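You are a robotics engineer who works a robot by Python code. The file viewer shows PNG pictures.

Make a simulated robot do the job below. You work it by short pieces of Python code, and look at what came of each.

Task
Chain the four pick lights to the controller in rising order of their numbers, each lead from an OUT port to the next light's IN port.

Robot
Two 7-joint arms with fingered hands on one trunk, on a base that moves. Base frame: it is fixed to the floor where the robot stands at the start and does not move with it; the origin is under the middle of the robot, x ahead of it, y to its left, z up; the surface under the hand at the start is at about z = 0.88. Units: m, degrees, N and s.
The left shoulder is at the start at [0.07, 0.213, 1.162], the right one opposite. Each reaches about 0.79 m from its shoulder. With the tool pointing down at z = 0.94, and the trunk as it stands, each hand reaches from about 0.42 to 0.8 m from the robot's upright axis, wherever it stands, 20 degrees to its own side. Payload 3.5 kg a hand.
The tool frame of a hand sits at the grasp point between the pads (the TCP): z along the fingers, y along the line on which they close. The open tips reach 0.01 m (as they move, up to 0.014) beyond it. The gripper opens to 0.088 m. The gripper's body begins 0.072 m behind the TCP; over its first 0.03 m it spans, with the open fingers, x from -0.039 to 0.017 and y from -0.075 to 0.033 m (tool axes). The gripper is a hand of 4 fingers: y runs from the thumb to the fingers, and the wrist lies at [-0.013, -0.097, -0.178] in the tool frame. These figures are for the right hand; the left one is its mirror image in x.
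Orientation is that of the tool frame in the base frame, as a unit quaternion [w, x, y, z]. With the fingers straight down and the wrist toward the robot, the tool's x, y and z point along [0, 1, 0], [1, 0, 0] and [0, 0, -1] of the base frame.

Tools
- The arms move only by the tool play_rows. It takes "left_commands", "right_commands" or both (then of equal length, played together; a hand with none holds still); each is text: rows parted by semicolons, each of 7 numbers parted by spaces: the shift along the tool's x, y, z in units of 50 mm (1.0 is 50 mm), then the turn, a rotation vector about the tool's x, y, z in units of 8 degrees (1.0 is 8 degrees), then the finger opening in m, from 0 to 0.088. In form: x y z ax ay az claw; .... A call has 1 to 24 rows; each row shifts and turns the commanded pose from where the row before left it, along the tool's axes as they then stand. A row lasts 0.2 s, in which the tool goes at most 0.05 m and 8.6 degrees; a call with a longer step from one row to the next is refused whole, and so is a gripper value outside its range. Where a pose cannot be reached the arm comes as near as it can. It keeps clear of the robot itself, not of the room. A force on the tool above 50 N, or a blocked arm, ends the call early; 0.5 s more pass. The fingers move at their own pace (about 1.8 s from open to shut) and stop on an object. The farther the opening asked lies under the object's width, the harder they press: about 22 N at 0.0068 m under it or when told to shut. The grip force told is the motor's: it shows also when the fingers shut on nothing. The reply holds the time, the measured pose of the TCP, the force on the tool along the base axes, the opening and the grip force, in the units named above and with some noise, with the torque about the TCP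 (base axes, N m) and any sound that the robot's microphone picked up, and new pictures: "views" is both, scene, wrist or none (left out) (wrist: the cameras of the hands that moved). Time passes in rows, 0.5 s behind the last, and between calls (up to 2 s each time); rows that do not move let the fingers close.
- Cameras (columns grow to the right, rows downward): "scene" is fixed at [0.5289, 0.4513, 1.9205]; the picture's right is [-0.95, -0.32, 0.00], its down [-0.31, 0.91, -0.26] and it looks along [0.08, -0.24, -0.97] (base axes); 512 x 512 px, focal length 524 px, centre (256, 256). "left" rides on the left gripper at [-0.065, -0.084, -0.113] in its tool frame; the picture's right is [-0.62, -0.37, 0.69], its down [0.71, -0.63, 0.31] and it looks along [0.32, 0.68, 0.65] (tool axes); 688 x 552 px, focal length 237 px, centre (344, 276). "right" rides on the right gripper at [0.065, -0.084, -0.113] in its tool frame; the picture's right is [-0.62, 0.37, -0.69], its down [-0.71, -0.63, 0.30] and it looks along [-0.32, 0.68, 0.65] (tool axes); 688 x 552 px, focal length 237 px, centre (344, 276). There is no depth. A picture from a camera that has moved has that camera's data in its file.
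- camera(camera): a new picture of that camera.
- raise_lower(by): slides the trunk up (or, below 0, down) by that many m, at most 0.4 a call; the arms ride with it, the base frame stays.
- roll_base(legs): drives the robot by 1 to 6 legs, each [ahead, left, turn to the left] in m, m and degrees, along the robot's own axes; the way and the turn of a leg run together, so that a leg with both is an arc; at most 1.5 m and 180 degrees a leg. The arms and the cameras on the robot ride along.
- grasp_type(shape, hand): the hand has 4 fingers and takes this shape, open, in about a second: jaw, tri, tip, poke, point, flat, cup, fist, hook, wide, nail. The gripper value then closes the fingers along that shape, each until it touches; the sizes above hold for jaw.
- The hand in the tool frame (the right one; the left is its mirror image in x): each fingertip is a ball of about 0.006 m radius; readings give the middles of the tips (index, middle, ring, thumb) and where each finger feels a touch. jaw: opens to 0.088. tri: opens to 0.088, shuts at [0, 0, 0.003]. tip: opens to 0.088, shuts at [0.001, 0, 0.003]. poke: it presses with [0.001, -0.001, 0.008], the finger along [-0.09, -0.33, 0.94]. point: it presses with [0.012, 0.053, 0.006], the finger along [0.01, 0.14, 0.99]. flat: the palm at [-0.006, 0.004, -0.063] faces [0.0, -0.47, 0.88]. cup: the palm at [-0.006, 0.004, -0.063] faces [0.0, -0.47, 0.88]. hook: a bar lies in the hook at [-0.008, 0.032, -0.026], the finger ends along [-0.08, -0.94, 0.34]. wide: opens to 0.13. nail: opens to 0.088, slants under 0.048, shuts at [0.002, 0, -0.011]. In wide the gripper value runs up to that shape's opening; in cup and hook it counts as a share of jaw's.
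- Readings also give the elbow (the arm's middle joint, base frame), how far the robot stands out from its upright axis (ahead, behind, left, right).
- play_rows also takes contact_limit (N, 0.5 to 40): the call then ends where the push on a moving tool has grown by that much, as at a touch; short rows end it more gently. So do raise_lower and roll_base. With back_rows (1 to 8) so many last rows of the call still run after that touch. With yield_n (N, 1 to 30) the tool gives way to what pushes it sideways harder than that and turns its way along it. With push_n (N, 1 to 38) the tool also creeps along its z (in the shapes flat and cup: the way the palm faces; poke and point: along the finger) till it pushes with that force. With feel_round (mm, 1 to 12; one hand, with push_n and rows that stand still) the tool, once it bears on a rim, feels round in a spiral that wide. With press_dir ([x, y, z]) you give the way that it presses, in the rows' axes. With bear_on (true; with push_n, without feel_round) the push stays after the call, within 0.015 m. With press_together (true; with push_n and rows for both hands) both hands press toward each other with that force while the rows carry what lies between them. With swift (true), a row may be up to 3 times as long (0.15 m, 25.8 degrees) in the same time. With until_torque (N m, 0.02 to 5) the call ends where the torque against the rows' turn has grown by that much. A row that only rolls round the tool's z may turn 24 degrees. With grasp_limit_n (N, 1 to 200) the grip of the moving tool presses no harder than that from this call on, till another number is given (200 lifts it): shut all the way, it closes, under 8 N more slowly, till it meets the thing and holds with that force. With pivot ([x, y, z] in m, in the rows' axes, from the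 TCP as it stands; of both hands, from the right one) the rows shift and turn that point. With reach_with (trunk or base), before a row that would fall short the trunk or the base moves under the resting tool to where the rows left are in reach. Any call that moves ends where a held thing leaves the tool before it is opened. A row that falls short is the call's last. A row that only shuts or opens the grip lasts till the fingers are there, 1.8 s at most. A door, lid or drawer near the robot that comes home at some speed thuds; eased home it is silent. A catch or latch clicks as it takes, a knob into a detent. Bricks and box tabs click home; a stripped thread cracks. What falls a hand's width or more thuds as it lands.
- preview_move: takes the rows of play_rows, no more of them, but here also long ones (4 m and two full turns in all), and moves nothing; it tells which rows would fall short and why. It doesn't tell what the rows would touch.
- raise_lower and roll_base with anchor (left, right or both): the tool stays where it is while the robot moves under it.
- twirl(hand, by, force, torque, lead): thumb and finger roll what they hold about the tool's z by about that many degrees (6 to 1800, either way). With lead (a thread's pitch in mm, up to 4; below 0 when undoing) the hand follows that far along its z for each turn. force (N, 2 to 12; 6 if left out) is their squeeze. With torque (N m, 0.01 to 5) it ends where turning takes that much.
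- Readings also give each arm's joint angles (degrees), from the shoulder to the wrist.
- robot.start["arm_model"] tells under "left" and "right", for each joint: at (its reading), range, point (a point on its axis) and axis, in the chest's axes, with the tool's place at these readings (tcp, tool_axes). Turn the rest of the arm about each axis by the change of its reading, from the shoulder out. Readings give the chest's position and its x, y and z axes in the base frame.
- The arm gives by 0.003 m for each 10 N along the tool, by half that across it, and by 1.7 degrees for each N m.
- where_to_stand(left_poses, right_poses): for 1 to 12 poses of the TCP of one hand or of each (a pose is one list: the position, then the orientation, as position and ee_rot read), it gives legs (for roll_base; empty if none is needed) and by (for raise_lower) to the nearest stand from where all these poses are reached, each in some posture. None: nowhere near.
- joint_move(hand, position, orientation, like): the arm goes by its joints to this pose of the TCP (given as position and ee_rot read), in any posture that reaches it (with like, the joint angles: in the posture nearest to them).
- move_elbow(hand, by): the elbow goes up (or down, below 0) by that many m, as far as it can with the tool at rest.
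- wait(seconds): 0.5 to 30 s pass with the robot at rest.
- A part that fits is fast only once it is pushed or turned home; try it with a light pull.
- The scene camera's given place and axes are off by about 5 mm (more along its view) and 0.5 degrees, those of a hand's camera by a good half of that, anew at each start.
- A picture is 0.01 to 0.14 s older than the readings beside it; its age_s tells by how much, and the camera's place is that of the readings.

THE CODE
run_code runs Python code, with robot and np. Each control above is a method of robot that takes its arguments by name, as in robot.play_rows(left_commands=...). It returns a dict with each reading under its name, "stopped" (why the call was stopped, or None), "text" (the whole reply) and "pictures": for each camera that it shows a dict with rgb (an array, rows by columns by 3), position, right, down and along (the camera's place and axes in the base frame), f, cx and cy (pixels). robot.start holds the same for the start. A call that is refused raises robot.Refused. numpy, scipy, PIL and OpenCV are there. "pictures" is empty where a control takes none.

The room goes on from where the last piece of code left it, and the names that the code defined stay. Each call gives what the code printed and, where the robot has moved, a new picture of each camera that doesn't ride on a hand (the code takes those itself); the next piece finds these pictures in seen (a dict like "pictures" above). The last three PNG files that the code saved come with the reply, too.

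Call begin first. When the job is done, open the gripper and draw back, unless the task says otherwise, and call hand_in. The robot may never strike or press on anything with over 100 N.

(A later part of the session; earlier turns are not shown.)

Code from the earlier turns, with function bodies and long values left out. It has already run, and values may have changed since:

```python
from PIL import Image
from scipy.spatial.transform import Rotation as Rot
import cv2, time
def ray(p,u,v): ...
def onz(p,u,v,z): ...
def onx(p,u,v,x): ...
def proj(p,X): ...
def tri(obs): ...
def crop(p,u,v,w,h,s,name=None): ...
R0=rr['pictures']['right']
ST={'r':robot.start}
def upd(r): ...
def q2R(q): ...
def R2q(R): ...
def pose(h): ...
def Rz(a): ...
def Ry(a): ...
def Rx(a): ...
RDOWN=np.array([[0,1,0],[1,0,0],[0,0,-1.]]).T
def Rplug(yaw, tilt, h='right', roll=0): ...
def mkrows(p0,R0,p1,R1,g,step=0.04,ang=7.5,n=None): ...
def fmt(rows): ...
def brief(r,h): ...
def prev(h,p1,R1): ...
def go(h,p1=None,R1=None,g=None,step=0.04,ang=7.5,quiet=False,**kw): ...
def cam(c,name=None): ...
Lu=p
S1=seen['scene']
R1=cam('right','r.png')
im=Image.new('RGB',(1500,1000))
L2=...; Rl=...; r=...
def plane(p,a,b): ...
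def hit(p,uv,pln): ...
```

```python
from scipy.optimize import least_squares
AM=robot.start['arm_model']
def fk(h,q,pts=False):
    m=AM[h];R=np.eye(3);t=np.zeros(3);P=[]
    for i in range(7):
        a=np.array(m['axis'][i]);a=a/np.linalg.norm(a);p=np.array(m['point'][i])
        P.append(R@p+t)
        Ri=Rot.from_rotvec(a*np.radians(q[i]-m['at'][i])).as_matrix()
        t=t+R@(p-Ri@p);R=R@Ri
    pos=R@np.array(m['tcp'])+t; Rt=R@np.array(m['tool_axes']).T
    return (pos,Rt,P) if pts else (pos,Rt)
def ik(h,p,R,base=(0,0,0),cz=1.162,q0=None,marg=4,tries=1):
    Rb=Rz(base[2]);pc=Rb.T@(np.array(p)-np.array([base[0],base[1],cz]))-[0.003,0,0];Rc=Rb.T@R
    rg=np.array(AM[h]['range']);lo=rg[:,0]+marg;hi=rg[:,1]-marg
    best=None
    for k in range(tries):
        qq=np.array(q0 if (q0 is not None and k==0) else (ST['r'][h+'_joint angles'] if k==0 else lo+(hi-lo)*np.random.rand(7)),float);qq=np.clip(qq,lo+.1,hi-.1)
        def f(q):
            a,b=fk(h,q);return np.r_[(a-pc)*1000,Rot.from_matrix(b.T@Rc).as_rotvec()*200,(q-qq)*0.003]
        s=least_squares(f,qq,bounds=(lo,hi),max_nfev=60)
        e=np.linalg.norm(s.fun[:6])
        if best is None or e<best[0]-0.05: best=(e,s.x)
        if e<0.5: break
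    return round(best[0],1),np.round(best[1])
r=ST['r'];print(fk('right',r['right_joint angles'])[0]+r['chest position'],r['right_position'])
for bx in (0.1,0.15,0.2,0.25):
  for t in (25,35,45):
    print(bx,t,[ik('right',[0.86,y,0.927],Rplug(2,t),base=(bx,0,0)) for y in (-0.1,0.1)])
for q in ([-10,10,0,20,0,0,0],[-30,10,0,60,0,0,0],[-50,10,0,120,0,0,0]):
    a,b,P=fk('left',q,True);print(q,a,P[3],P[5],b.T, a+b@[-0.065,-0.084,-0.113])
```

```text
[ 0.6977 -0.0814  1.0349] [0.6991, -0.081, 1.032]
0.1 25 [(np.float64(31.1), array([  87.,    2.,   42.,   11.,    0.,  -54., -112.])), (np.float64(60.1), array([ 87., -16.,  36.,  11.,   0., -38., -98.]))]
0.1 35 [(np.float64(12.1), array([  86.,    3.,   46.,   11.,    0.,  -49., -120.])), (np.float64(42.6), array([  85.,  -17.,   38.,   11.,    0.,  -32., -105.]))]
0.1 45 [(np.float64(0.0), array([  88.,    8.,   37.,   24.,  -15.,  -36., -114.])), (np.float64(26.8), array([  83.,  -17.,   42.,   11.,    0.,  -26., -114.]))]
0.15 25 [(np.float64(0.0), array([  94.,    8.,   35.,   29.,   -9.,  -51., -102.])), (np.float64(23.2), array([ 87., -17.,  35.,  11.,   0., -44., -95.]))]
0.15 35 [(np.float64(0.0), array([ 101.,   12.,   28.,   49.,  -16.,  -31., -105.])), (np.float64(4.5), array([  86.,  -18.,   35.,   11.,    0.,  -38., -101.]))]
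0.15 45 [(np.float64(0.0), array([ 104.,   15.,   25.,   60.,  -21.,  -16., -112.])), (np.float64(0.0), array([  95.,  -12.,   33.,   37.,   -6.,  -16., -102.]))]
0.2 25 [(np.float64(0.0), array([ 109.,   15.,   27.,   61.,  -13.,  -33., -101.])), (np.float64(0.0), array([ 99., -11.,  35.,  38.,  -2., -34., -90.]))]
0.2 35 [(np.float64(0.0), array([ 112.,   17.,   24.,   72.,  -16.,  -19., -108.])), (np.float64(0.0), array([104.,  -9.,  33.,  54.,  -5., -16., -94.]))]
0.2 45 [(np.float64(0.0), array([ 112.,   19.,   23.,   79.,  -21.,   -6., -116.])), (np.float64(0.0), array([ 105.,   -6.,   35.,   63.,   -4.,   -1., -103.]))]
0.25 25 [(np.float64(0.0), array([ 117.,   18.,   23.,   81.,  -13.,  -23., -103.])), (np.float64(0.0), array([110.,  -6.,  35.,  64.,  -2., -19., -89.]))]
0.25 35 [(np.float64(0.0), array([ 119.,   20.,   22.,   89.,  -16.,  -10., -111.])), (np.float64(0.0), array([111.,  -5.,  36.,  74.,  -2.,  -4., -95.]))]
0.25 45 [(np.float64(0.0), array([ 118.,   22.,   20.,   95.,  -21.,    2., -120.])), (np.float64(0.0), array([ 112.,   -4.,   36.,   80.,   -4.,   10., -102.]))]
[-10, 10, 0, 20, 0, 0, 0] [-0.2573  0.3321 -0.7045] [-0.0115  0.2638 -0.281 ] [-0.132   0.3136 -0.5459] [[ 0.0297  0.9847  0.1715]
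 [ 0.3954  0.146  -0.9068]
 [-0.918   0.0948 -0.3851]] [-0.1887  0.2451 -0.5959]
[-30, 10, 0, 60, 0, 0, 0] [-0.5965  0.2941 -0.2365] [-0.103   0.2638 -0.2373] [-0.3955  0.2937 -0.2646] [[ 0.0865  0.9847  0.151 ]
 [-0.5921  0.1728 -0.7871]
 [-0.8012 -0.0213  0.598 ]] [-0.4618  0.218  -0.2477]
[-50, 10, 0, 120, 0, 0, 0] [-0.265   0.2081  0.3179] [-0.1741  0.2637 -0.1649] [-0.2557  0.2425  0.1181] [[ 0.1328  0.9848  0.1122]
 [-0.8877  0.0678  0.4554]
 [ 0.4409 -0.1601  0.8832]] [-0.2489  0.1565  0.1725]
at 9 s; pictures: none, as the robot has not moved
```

```python
for pos,R in [([0.15,0.38,0.85],Rz(0)@RDOWN),([0.15,0.36,0.75],Rz(0)@Ry(20)@RDOWN),([0.1,0.36,0.7],Rz(0)@Ry(30)@RDOWN),([0.2,0.36,0.98],Rz(0)@Ry(20)@RDOWN),([0.1,0.38,0.9],Rz(0)@Ry(40)@RDOWN),([0.1,0.42,1.0],Rz(40)@Ry(20)@RDOWN)]:
    e,q=ik('left',pos,R);a,b,P=fk('left',q,True);print(pos,e,q,P[3]+[0,0,1.162],P[5]+[0,0,1.162]); prev('left',pos,R)
# left rack: upright in R1 and in Lu
crop(R1,340,0,348,220,3,'a.png');crop(Lu,160,340,320,212,3,'b.png')
```

```text
[0.15, 0.38, 0.85] 19.7 [ 134.   65.  -84.  140.  -80.    3. -113.] [0.1395 0.492  1.2291] [0.0459 0.4158 1.0143]
left hand would fall short: row 2, 3, 4 (row 2: joint 4 at its end (1 is at the shoulder); short by 0.031 m and 7.0 degrees; the last pose is in reach with the trunk moved by 0.05 m; with reach_with the robot looks for a place from which the rows are in reach)
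left fingertips at the last pose, as now bent (base frame): [[0.2, 0.376, 0.849], [0.201, 0.39, 0.848], [0.201, 0.404, 0.851], [0.101, 0.38, 0.85]]
[0.15, 0.36, 0.75] 0.0 [117.  60. -41. 136. -40.  33. -89.] [0.1933 0.4775 1.203 ] [0.1202 0.3748 0.9504]
left hand would fall short: row 2, 3, 4 (row 2: joint 4 at its end (1 is at the shoulder); short by 0.033 m and 6.0 degrees; another posture of the arm reaches the last pose; with reach_with the robot looks for a place from which the rows are in reach)
left fingertips at the last pose, as now bent (base frame): [[0.197, 0.356, 0.733], [0.198, 0.37, 0.732], [0.199, 0.384, 0.734], [0.105, 0.36, 0.767]]
[0.1, 0.36, 0.7] 0.0 [126.  80. -36. 129.  -8.  33. -86.] [0.1083 0.506  1.164 ] [0.098  0.3702 0.9026]
left hand would fall short: row 3, 4 (row 3: joint 4 at its end (1 is at the shoulder); short by 0.096 m and 16.0 degrees; another posture of the arm reaches the last pose; with reach_with the robot looks for a place from which the rows are in reach)
left fingertips at the last pose, as now bent (base frame): [[0.143, 0.355, 0.675], [0.144, 0.369, 0.674], [0.145, 0.383, 0.676], [0.058, 0.36, 0.725]]
[0.2, 0.36, 0.98] 44.2 [123.   3. -94. 140. -80. -21. -54.] [0.3111 0.2566 1.3246] [0.2011 0.4252 1.1823]
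left hand would fall short: row 3, 4 (row 3: joint 4 at its end (1 is at the shoulder); short by 0.05 m and 19.0 degrees; no clear posture reaches the last pose from here; it does with the base -0.1 m ahead and 0.0 to the left; it does with the tool turned by [-10.0, 11.0, 4.0] degrees about the base axes; with reach_with the robot looks for a place from which the rows are in reach)
left fingertips at the last pose, as now bent (base frame): [[0.247, 0.356, 0.963], [0.247, 0.37, 0.962], [0.248, 0.384, 0.965], [0.154, 0.36, 0.997]]
[0.1, 0.38, 0.9] 34.3 [ 95.  15. -86. 140. -80.  -8. -64.] [0.3434 0.3167 1.1855] [0.153  0.4366 1.0849]
left hand would fall short: row 3, 4, 5 (row 3: joint 4 at its end (1 is at the shoulder); short by 0.056 m and 15.0 degrees; the last pose is in reach with the trunk moved by 0.1 m; with reach_with the robot looks for a place from which the rows are in reach)
left fingertips at the last pose, as now bent (base frame): [[0.138, 0.375, 0.868], [0.138, 0.389, 0.867], [0.14, 0.403, 0.869], [0.062, 0.38, 0.932]]
[0.1, 0.42, 1.0] 36.1 [ 129.   26. -118.  140.  -80.  -23.  -45.] [0.2551 0.3647 1.3335] [0.0684 0.4612 1.2049]
left hand would fall short: row 3, 4, 5, 6 (row 3: joint 4 at its end (1 is at the shoulder); short by 0.039 m and 14.0 degrees; the last pose is in reach with the trunk moved by -0.1 m; with reach_with the robot looks for a place from which the rows are in reach)
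left fingertips at the last pose, as now bent (base frame): [[0.139, 0.446, 0.983], [0.13, 0.457, 0.981], [0.122, 0.468, 0.984], [0.065, 0.389, 1.017]]
at 9 s; pictures: scene, a.png, b.png
```

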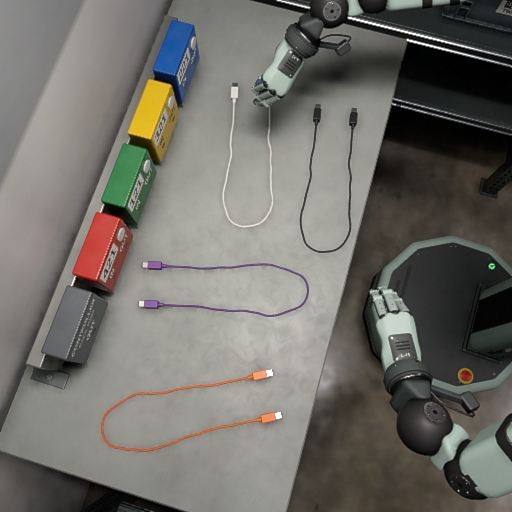

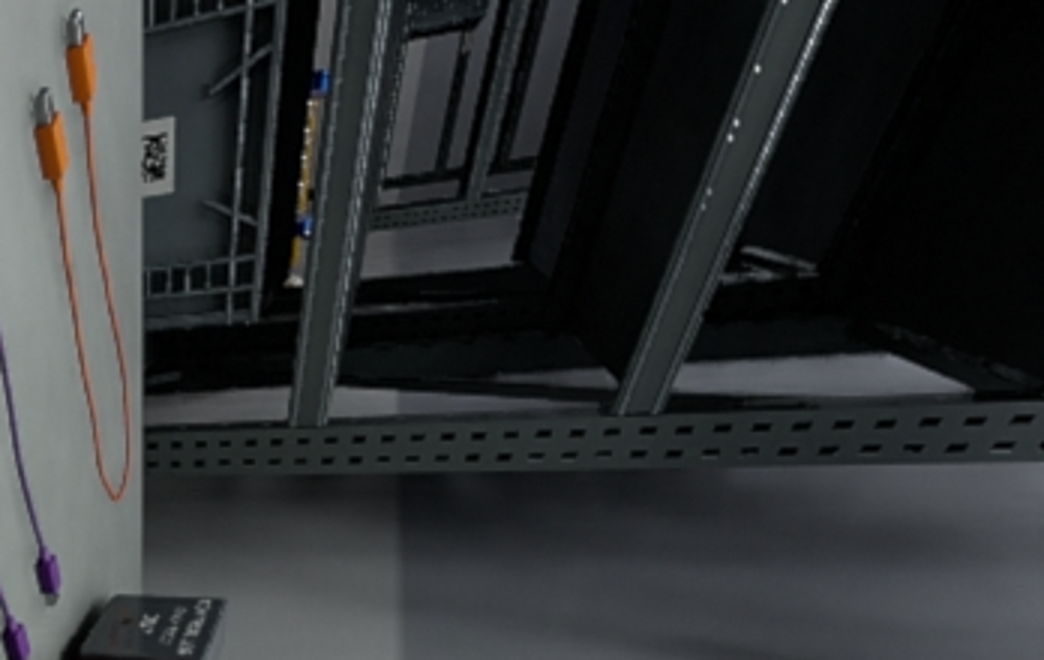

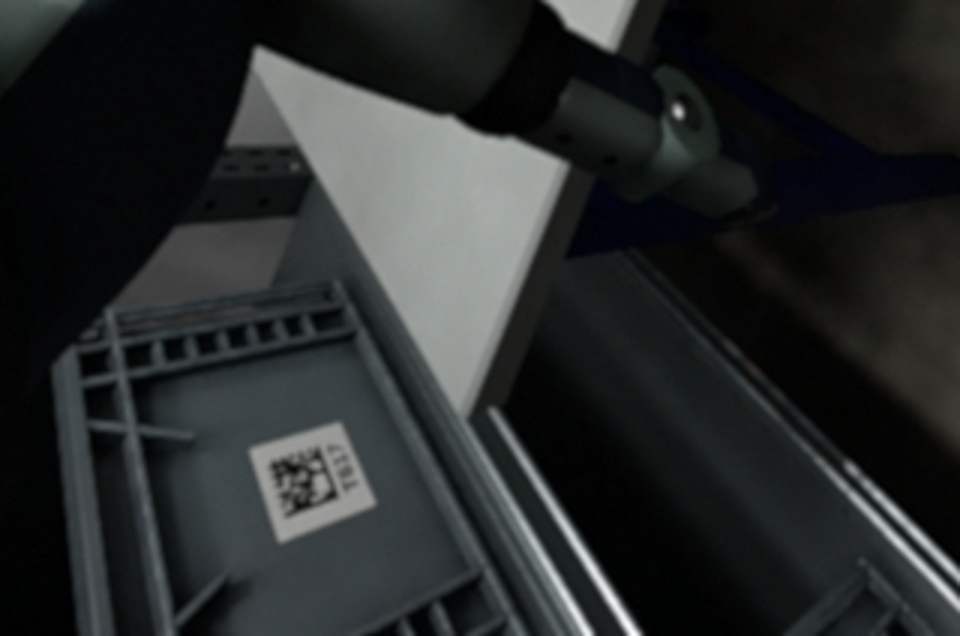

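```python
print(tri([(R1,340+153/3,155/3),(Lu,160+312/3,340+482/3)]))
go('left',[0.30,0.41,1.08],Rz(-25)@RDOWN)
r=prev('right',[0.56,-0.08,1.06],Rplug(2,35))
go('right',[0.56,-0.08,1.06],Rplug(2,35))
r=upd(robot.roll_base(legs=[[0.2,0,0]],contact_limit=10));print(r['text'])
Image.fromarray(r['pictures']['scene']['rgb']).resize((1024,1024),Image.LANCZOS).save('s.png')
```

```text
(array([0.5082, 0.8464, 0.8459]), [array([-1.1, -0.7]), array([-2.2, -0.1])])
l t=10.8 p [0.2989 0.4127 1.0806] F [-0.8, -0.5, -0.9] T [0.0, -0.01, 0.01] gap 0.0877 gf 0.0  
   err mm [-1.1  2.7  0.6] deg 0.6 J [161.2, 6.9, -81.2, 127.2, -68.1, -30.9, -62.6]
every row is in reach
right fingertips at the last pose, as now bent (base frame): [[0.56, -0.06, 1.057], [0.542, -0.085, 1.096], [0.55, -0.088, 1.109], [0.561, -0.102, 1.057]]
r t=12.1 p [ 0.5578 -0.0814  1.0621] F [-0.2, -0.6, -0.3] T [-0.01, -0.01, 0.02] gap 0.0299 gf 0.1  
   err mm [-2.2 -1.4  2.1] deg 0.2 J [143.5, 23.1, 24.3, 105.5, -6.9, -13.6, -101.9]
clock: 16.5
left_position: [0.5, 0.4107, 1.0806]
left_ee_rot: [0.002, 0.843, 0.538, 0.0]
left_ft_force: [0.2, 0.0, 0.3]
left_ft_torque: [-0.06, 0.01, 0.0]
left_finger_gap: 0.0877
left_grasp_force: 0.0
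left_shape: jaw
left_fingertips: [[-0.0052, 0.0482, 0.0021], [0.0085, 0.0505, 0.0033], [0.0231, 0.0508, 0.0005], [0.0009, -0.0509, 0.0012]]
left_joint angles: [161.3, 7.2, -81.0, 127.0, -68.1, -31.1, -62.5]
left_elbow: [0.3673, 0.2748, 1.4321]
right_position: [0.7563, -0.0832, 1.0601]
right_ee_rot: [0.301, -0.014, 0.954, 0.004]
right_ft_force: [0.2, -1.1, 0.0]
right_ft_torque: [0.01, -0.02, -0.01]
right_finger_gap: 0.0299
right_grasp_force: 0.1
right_shape: tip
right_fingertips: [[-0.0006, 0.0208, 0.0027], [-0.0078, -0.0034, -0.0404], [-0.0204, -0.0062, -0.0459], [-0.0004, -0.0207, 0.0023]]
right_joint angles: [143.5, 23.1, 24.3, 105.5, -6.9, -13.7, -101.9]
right_elbow: [0.4494, -0.3234, 1.3689]
trunk travel left (down, up): [-0.724, 0.116]
robot x, y, heading: [0.1973, 0.0005, -0.1]
stands out: [0.573, 0.265, 0.522, 0.388]
chest position: [0.2011, 0.0004, 1.162]
chest axes: [[1.0, -0.0042, -0.0031], [0.0042, 1.0, -0.0006], [0.0031, 0.0006, 1.0]]
at 17 s; pictures: scene, s.png
```

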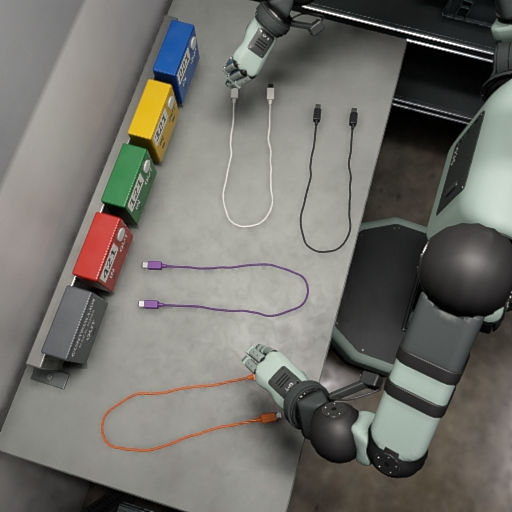

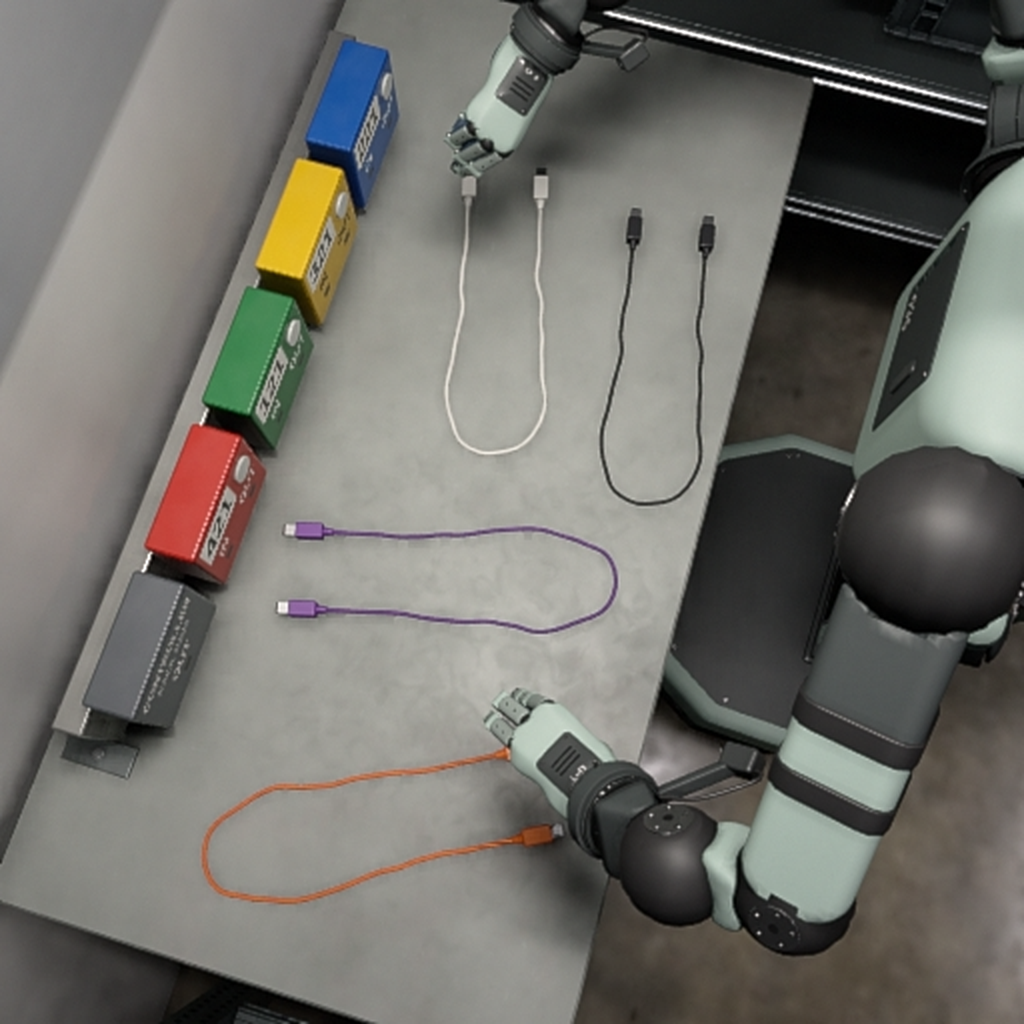

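```python
PICS=[]
def shot(c='right',name=None,wait=True):
    r=robot.camera(camera=c); p=dict(r['pictures'][c]); 
    if c!='scene':
        p['tcp']=np.array(ST['r'][c+'_position']);p['R']=q2R(ST['r'][c+'_ee_rot']);p['tips']=np.array(ST['r'][c+'_fingertips']);p['hand']=c
    PICS.append(p);p['id']=len(PICS)-1
    if name: Image.fromarray(p['rgb']).save(name)
    return p
views=[([0.80,-0.10,0.97],2,35),([0.82,-0.03,0.945],2,35),([0.82,0.04,0.945],2,35),([0.80,0.12,0.96],2,35),([0.82,0.12,0.945],-20,30),([0.80,0.02,0.97],-30,20),([0.78,-0.08,0.96],-35,30),([0.79,-0.12,0.98],-10,15),([0.82,-0.10,0.945],2,35),([0.82,-0.16,0.945],2,35),([0.80,-0.08,0.98],20,45)]
for pos,yw,t in views:
    e,q=ik('right',pos,Rplug(yw,t),base=ST['r']['robot x, y, heading'])
    if e>1: print('skip',pos,e,q);continue
    r=go('right',pos,Rplug(yw,t))
    if r['stopped']: break
    upd(robot.wait(seconds=0.5));shot()
def sheet(ps,name,cols=3,s=1):
    W,H=int(688*s),int(552*s)
    im=Image.new('RGB',(W*cols,H*((len(ps)+cols-1)//cols)))
    for i,p in enumerate(ps): im.paste(Image.fromarray(p['rgb']).resize((W,H)),(W*(i%cols),H*(i//cols)))
    im.save(name)
sheet(PICS[:6],'a.png');sheet(PICS[6:],'b.png')
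for p in PICS: print(p['R'].T@(p['position']-p['tcp']), p['R'].T@p['along'],p['R'].T@p['right'])
```

```text
r t=18.3 p [ 0.7969 -0.1002  0.9706] F [-0.6, -0.4, 0.0] T [-0.04, 0.01, 0.02] gap 0.0299 gf 0.1  
   err mm [-3.1 -0.2  0.6] deg 0.3 J [126.8, 21.5, 21.8, 94.0, -13.5, -11.7, -108.8]
r t=19.8 p [ 0.8184 -0.0311  0.9451] F [0.3, 0.1, 0.7] T [0.0, -0.05, -0.01] gap 0.0299 gf 0.1  
   err mm [-1.6 -1.1  0.1] deg 0.3 J [119.0, 11.6, 26.8, 85.2, -11.7, -7.9, -103.3]
r t=21.2 p [0.8208 0.0377 0.9488] F [0.9, 0.1, 0.0] T [-0.03, -0.01, -0.01] gap 0.0299 gf 0.0  
   err mm [ 0.8 -2.3  3.8] deg 0.3 J [116.5, 3.1, 32.4, 79.0, -6.3, -7.1, -97.9]
r t=22.8 p [0.7988 0.1208 0.9593] F [0.2, 0.4, -0.2] T [-0.02, 0.04, 0.01] gap 0.0299 gf 0.2  
   err mm [-1.2  0.8 -0.7] deg 0.3 J [117.3, -7.2, 37.0, 75.3, -1.0, -5.3, -90.5]
r t=24.6 p [0.8181 0.1194 0.9438] F [0.8, 0.6, -0.2] T [-0.02, -0.04, 0.0] gap 0.0299 gf 0.1  
   err mm [-1.9 -0.6 -1.2] deg 0.3 J [114.0, -13.4, 41.1, 67.3, 17.0, -1.8, -72.4]
r t=26.9 p [0.8008 0.0204 0.9676] F [0.0, -1.0, -0.4] T [-0.02, 0.02, 0.02] gap 0.0299 gf 0.2  
   err mm [ 0.8  0.4 -2.4] deg 0.5 J [121.5, 3.3, 42.8, 84.3, 20.1, -2.7, -65.8]
r t=29.1 p [ 0.7786 -0.0817  0.9655] F [0.3, -0.2, 0.1] T [0.0, 0.03, 0.02] gap 0.0299 gf 0.1  
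   err mm [-1.4 -1.7  5.5] deg 0.5 J [129.3, 13.7, 34.7, 104.5, 18.8, 14.4, -69.4]
r t=31.0 p [ 0.7909 -0.1179  0.9787] F [-0.3, -0.4, 0.4] T [0.02, 0.0, -0.03] gap 0.0299 gf 0.0  
   err mm [ 0.9  2.1 -1.3] deg 0.4 J [125.1, 24.0, 31.2, 86.0, 3.2, -27.4, -92.9]
r t=32.7 p [ 0.8208 -0.1004  0.9434] F [-0.6, -0.8, -0.2] T [0.01, 0.0, 0.02] gap 0.0299 gf 0.1  
   err mm [ 0.8 -0.4 -1.6] deg 0.2 J [118.6, 22.9, 28.0, 86.6, -9.4, -13.6, -113.0]
r t=34.2 p [ 0.8205 -0.1612  0.9426] F [0.7, 0.3, 0.7] T [0.03, -0.01, -0.03] gap 0.0299 gf 0.1  
   err mm [ 0.5 -1.2 -2.4] deg 0.1 J [118.9, 30.3, 25.2, 85.4, -11.0, -19.5, -118.4]
r t=35.9 p [ 0.7992 -0.0794  0.9802] F [0.0, 0.3, 0.0] T [0.0, 0.0, -0.05] gap 0.0299 gf 0.1  
   err mm [-0.8  0.6  0.2] deg 0.2 J [121.2, 26.1, 26.8, 90.0, -19.2, -20.3, -129.0]
[ 0.0643 -0.082  -0.113 ] [-0.3224  0.6845  0.6538] [-0.6206  0.3687 -0.6919]
[ 0.0636 -0.0841 -0.1134] [-0.3259  0.6855  0.6509] [-0.6192  0.3654 -0.695 ]
[ 0.0653 -0.0853 -0.1135] [-0.3238  0.683   0.6547] [-0.6196  0.3698 -0.6923]
[ 0.0643 -0.082  -0.1149] [-0.3235  0.6843  0.6536] [-0.6203  0.3682 -0.6926]
[ 0.0632 -0.0827 -0.1145] [-0.3221  0.6832  0.6554] [-0.6205  0.3706 -0.6911]
[ 0.0665 -0.0844 -0.1154] [-0.322   0.6846  0.6541] [-0.6199  0.3696 -0.6921]
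[ 0.064  -0.0832 -0.1139] [-0.3232  0.6856  0.6524] [-0.6193  0.368  -0.6936]
[ 0.0655 -0.082  -0.1136] [-0.3261  0.683   0.6535] [-0.6207  0.3667 -0.693 ]
[ 0.0642 -0.0828 -0.1135] [-0.3238  0.6828  0.655 ] [-0.6218  0.3682 -0.6912]
[ 0.0648 -0.0852 -0.1147] [-0.3238  0.6831  0.6547] [-0.6199  0.3696 -0.6923]
[ 0.0631 -0.0822 -0.1134] [-0.324   0.6819  0.6558] [-0.6205  0.3701 -0.6914]
at 36 s; pictures: scene
```

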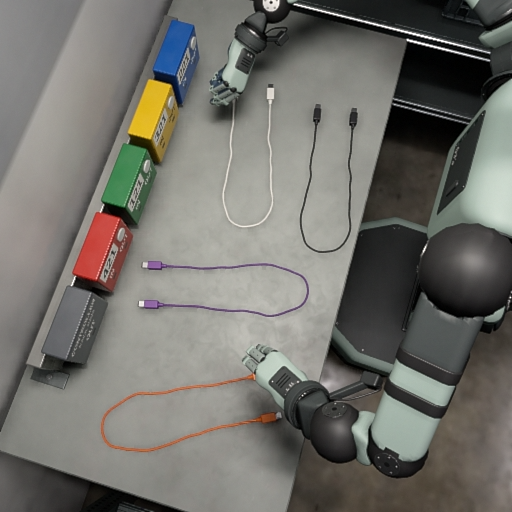

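```python
A=[];B=[];ims=[];J=[]
for i in range(8):
    r=upd(robot.wait(seconds=0.5));A.append(r['right_position']+r['right_ee_rot']+r['chest position']);J.append(r['right_joint angles']);p=robot.camera(camera='right')['pictures']['right'];B.append(np.r_[p['position'],p['along']]);ims.append(p['rgb'])
print(np.array(A));print(np.array(B));print(np.array(J))
g=[cv2.cvtColor(i,cv2.COLOR_RGB2GRAY).astype(np.float32)[:230,:400] for i in ims]
print([np.round(cv2.phaseCorrelate(g[0],x)[0],2) for x in g])
sheet(PICS[:4],'a.png',2);sheet(PICS[4:8],'b.png',2);sheet(PICS[8:],'c.png',2)
```

```text
[[ 0.7995 -0.0795  0.9804  0.377  -0.16    0.91    0.066   0.2006  0.0005  1.1628]
 [ 0.7995 -0.0795  0.9804  0.377  -0.16    0.91    0.066   0.2006  0.0005  1.1628]
 [ 0.7995 -0.0796  0.9804  0.378  -0.159   0.91    0.066   0.2006  0.0005  1.1628]
 [ 0.7995 -0.0796  0.9804  0.378  -0.159   0.91    0.066   0.2006  0.0005  1.1628]
 [ 0.7995 -0.0796  0.9804  0.378  -0.159   0.91    0.066   0.2006  0.0005  1.1628]
 [ 0.7995 -0.0796  0.9804  0.378  -0.159   0.91    0.066   0.2006  0.0005  1.1628]
 [ 0.7995 -0.0796  0.9804  0.377  -0.16    0.91    0.065   0.2006  0.0005  1.1628]
 [ 0.7995 -0.0796  0.9804  0.377  -0.16    0.91    0.065   0.2006  0.0005  1.1628]]
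[[ 0.7102 -0.1994  1.016   0.419   0.8771 -0.235 ]
 [ 0.7102 -0.1994  1.016   0.4189  0.8771 -0.2351]
 [ 0.7102 -0.1994  1.016   0.419   0.8771 -0.2351]
 [ 0.7102 -0.1994  1.016   0.419   0.8771 -0.235 ]
 [ 0.7102 -0.1994  1.016   0.419   0.8771 -0.235 ]
 [ 0.7102 -0.1994  1.016   0.419   0.8771 -0.235 ]
 [ 0.7102 -0.1994  1.016   0.419   0.8771 -0.235 ]
 [ 0.7102 -0.1994  1.016   0.419   0.8771 -0.235 ]]
[[ 121.2   26.1   26.9   89.9  -19.2  -20.4 -128.9]
 [ 121.2   26.1   26.9   89.9  -19.2  -20.4 -128.9]
 [ 121.2   26.2   26.9   89.9  -19.2  -20.4 -128.9]
 [ 121.2   26.2   26.9   89.9  -19.2  -20.4 -128.9]
 [ 121.2   26.2   26.9   89.9  -19.2  -20.4 -128.9]
 [ 121.2   26.2   26.9   89.9  -19.2  -20.4 -128.9]
 [ 121.2   26.2   26.9   89.9  -19.2  -20.4 -128.9]
 [ 121.2   26.2   26.9   89.9  -19.2  -20.4 -128.9]]
[array([0., 0.]), array([-0.  ,  0.03]), array([0.  , 0.04]), array([0.  , 0.02]), array([0.01, 0.02]), array([0.01, 0.03]), array([-0.  ,  0.03]), array([0.01, 0.03])]
at 40 s; pictures: scene, a.png, b.png, c.png
```

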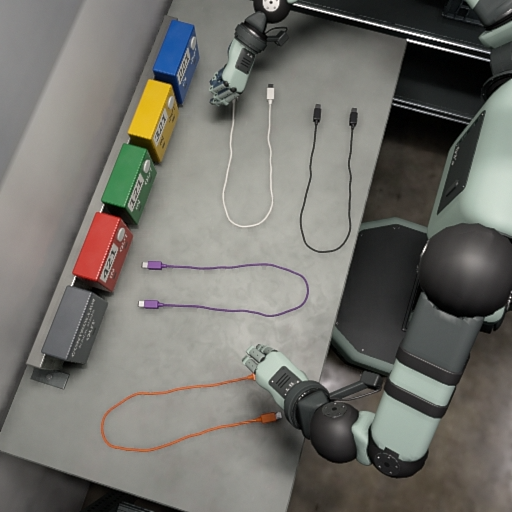

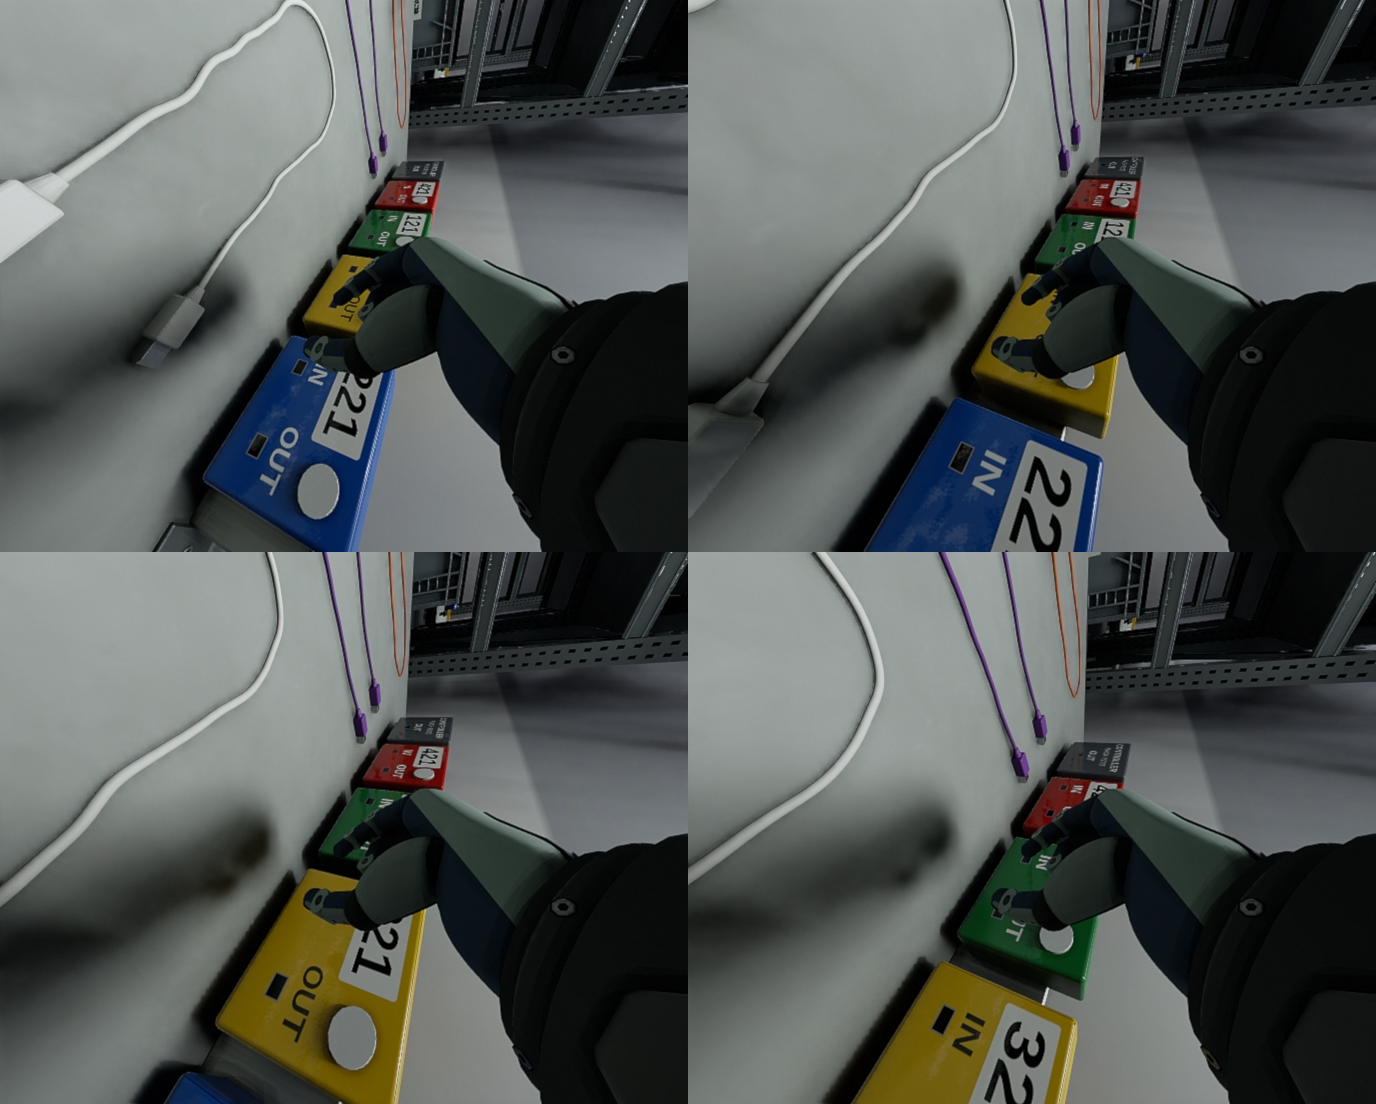

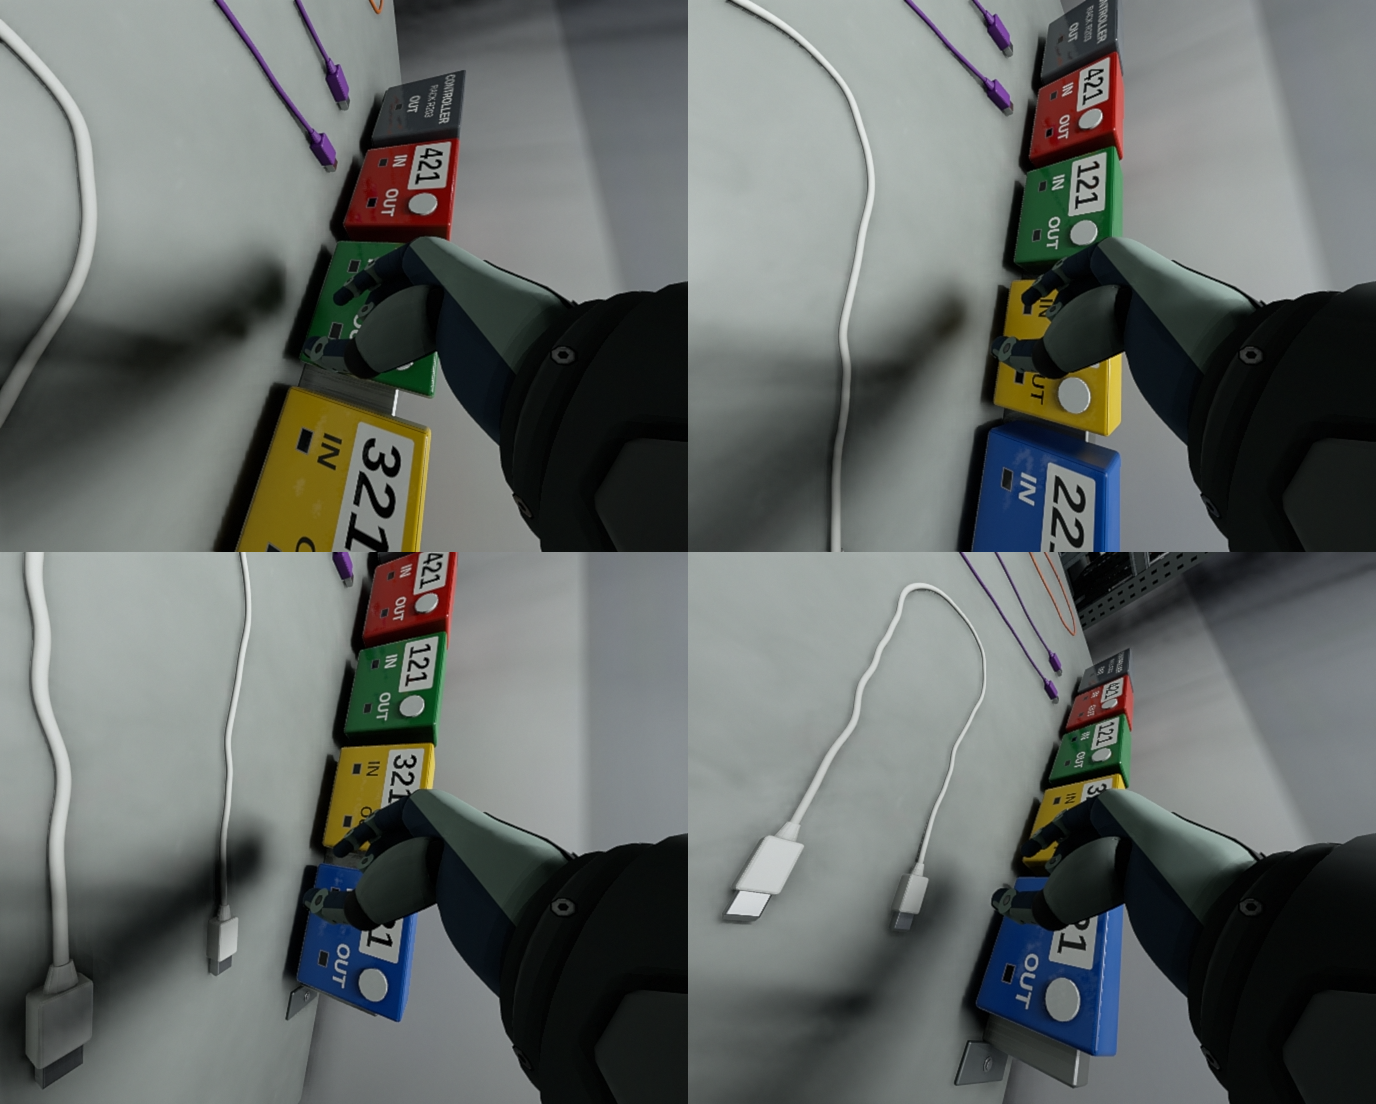

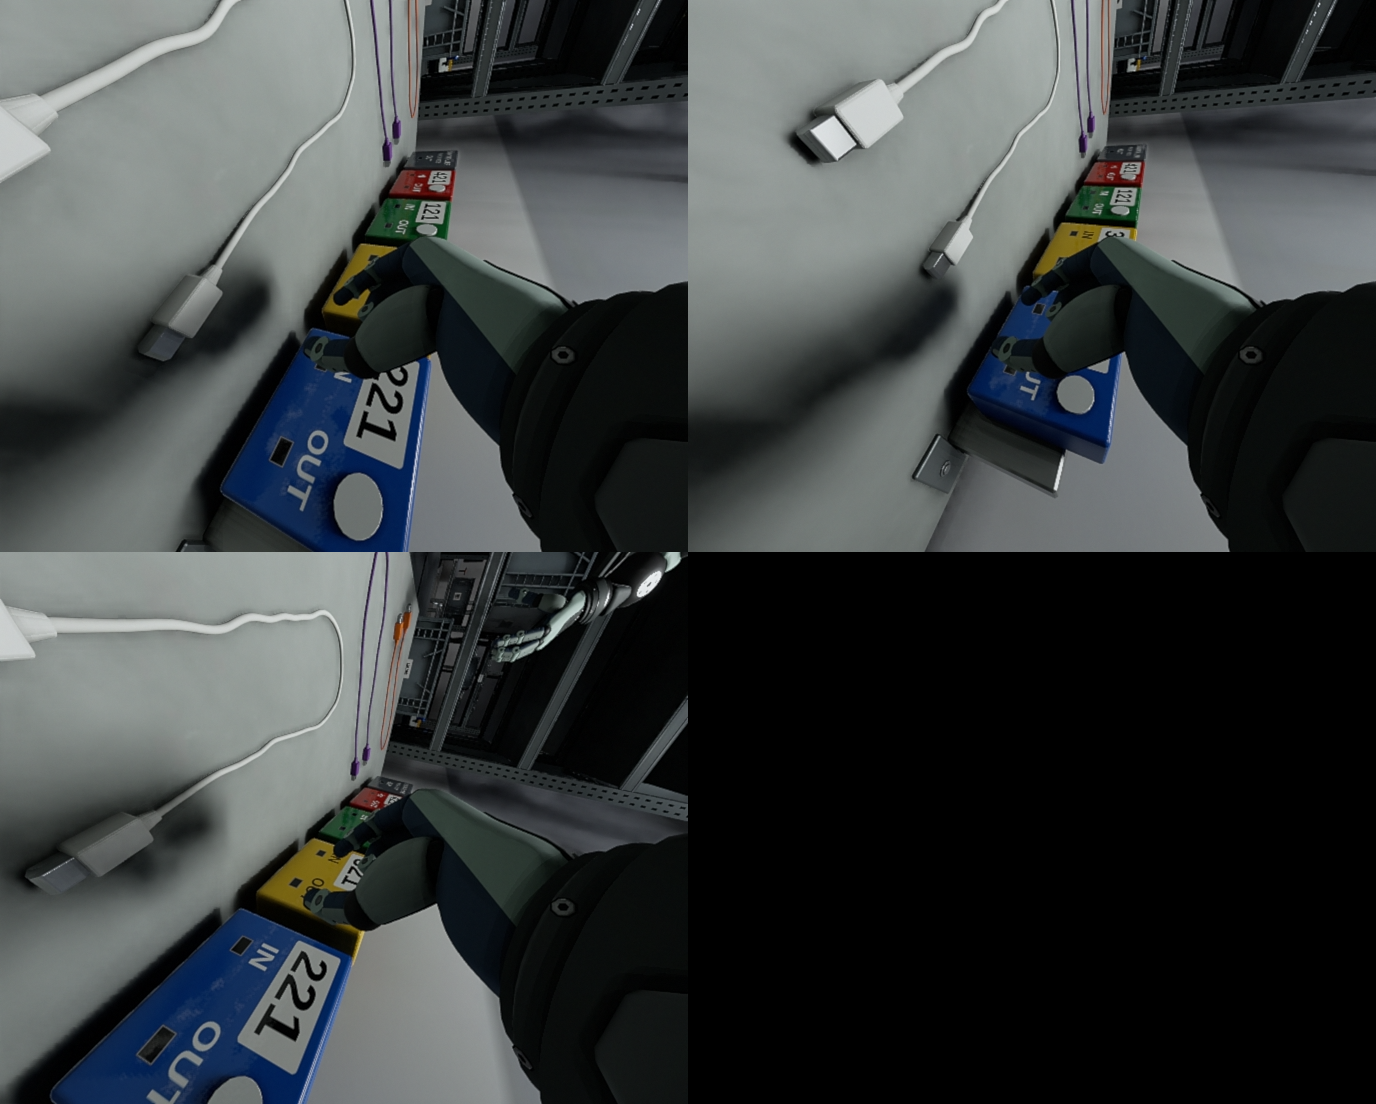

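```python
FACE={'x0':0.875,'yaw':2.2}
def facept(s,z,d=0):
    a=np.radians(FACE['yaw']);s=np.asarray(s,float);z=np.asarray(z,float)
    return np.stack([FACE['x0']-np.sin(a)*s+d*np.cos(a),np.cos(a)*s+d*np.sin(a),z+0*s],-1)
def projN(p,X):
    d=X-p['position'];z=d@p['along'];z=np.where(z>1e-3,z,1e-3)
    a=(d@p['right'])/z;b=(d@p['down'])/z
    k=1+p.get('k1',0)*(a*a+b*b)
    return np.stack([p['cx']+p['f']*a*k,p['cy']+p['f']*b*k],-1)
def warp(p,X,img=None):
    uv=projN(p,X).astype(np.float32)
    return cv2.remap(p['rgb'] if img is None else img,uv[...,0],uv[...,1],cv2.INTER_CUBIC)
def rect(p,s0,s1,z0,z1,res=0.0005,img=None):
    ss=np.arange(s1,s0,-res);zz=np.arange(z1,z0,-res);Sg,Zg=np.meshgrid(ss,zz)
    return warp(p,facept(Sg,Zg),img)
Image.fromarray(np.vstack([rect(p,-0.23,0.52,0.89,1.0) for p in PICS[:6]])).save('a.png')
Image.fromarray(np.vstack([rect(p,-0.23,0.52,0.89,1.0) for p in PICS[6:]])).save('b.png')
```

```text
at 40 s; pictures: a.png, b.png
```

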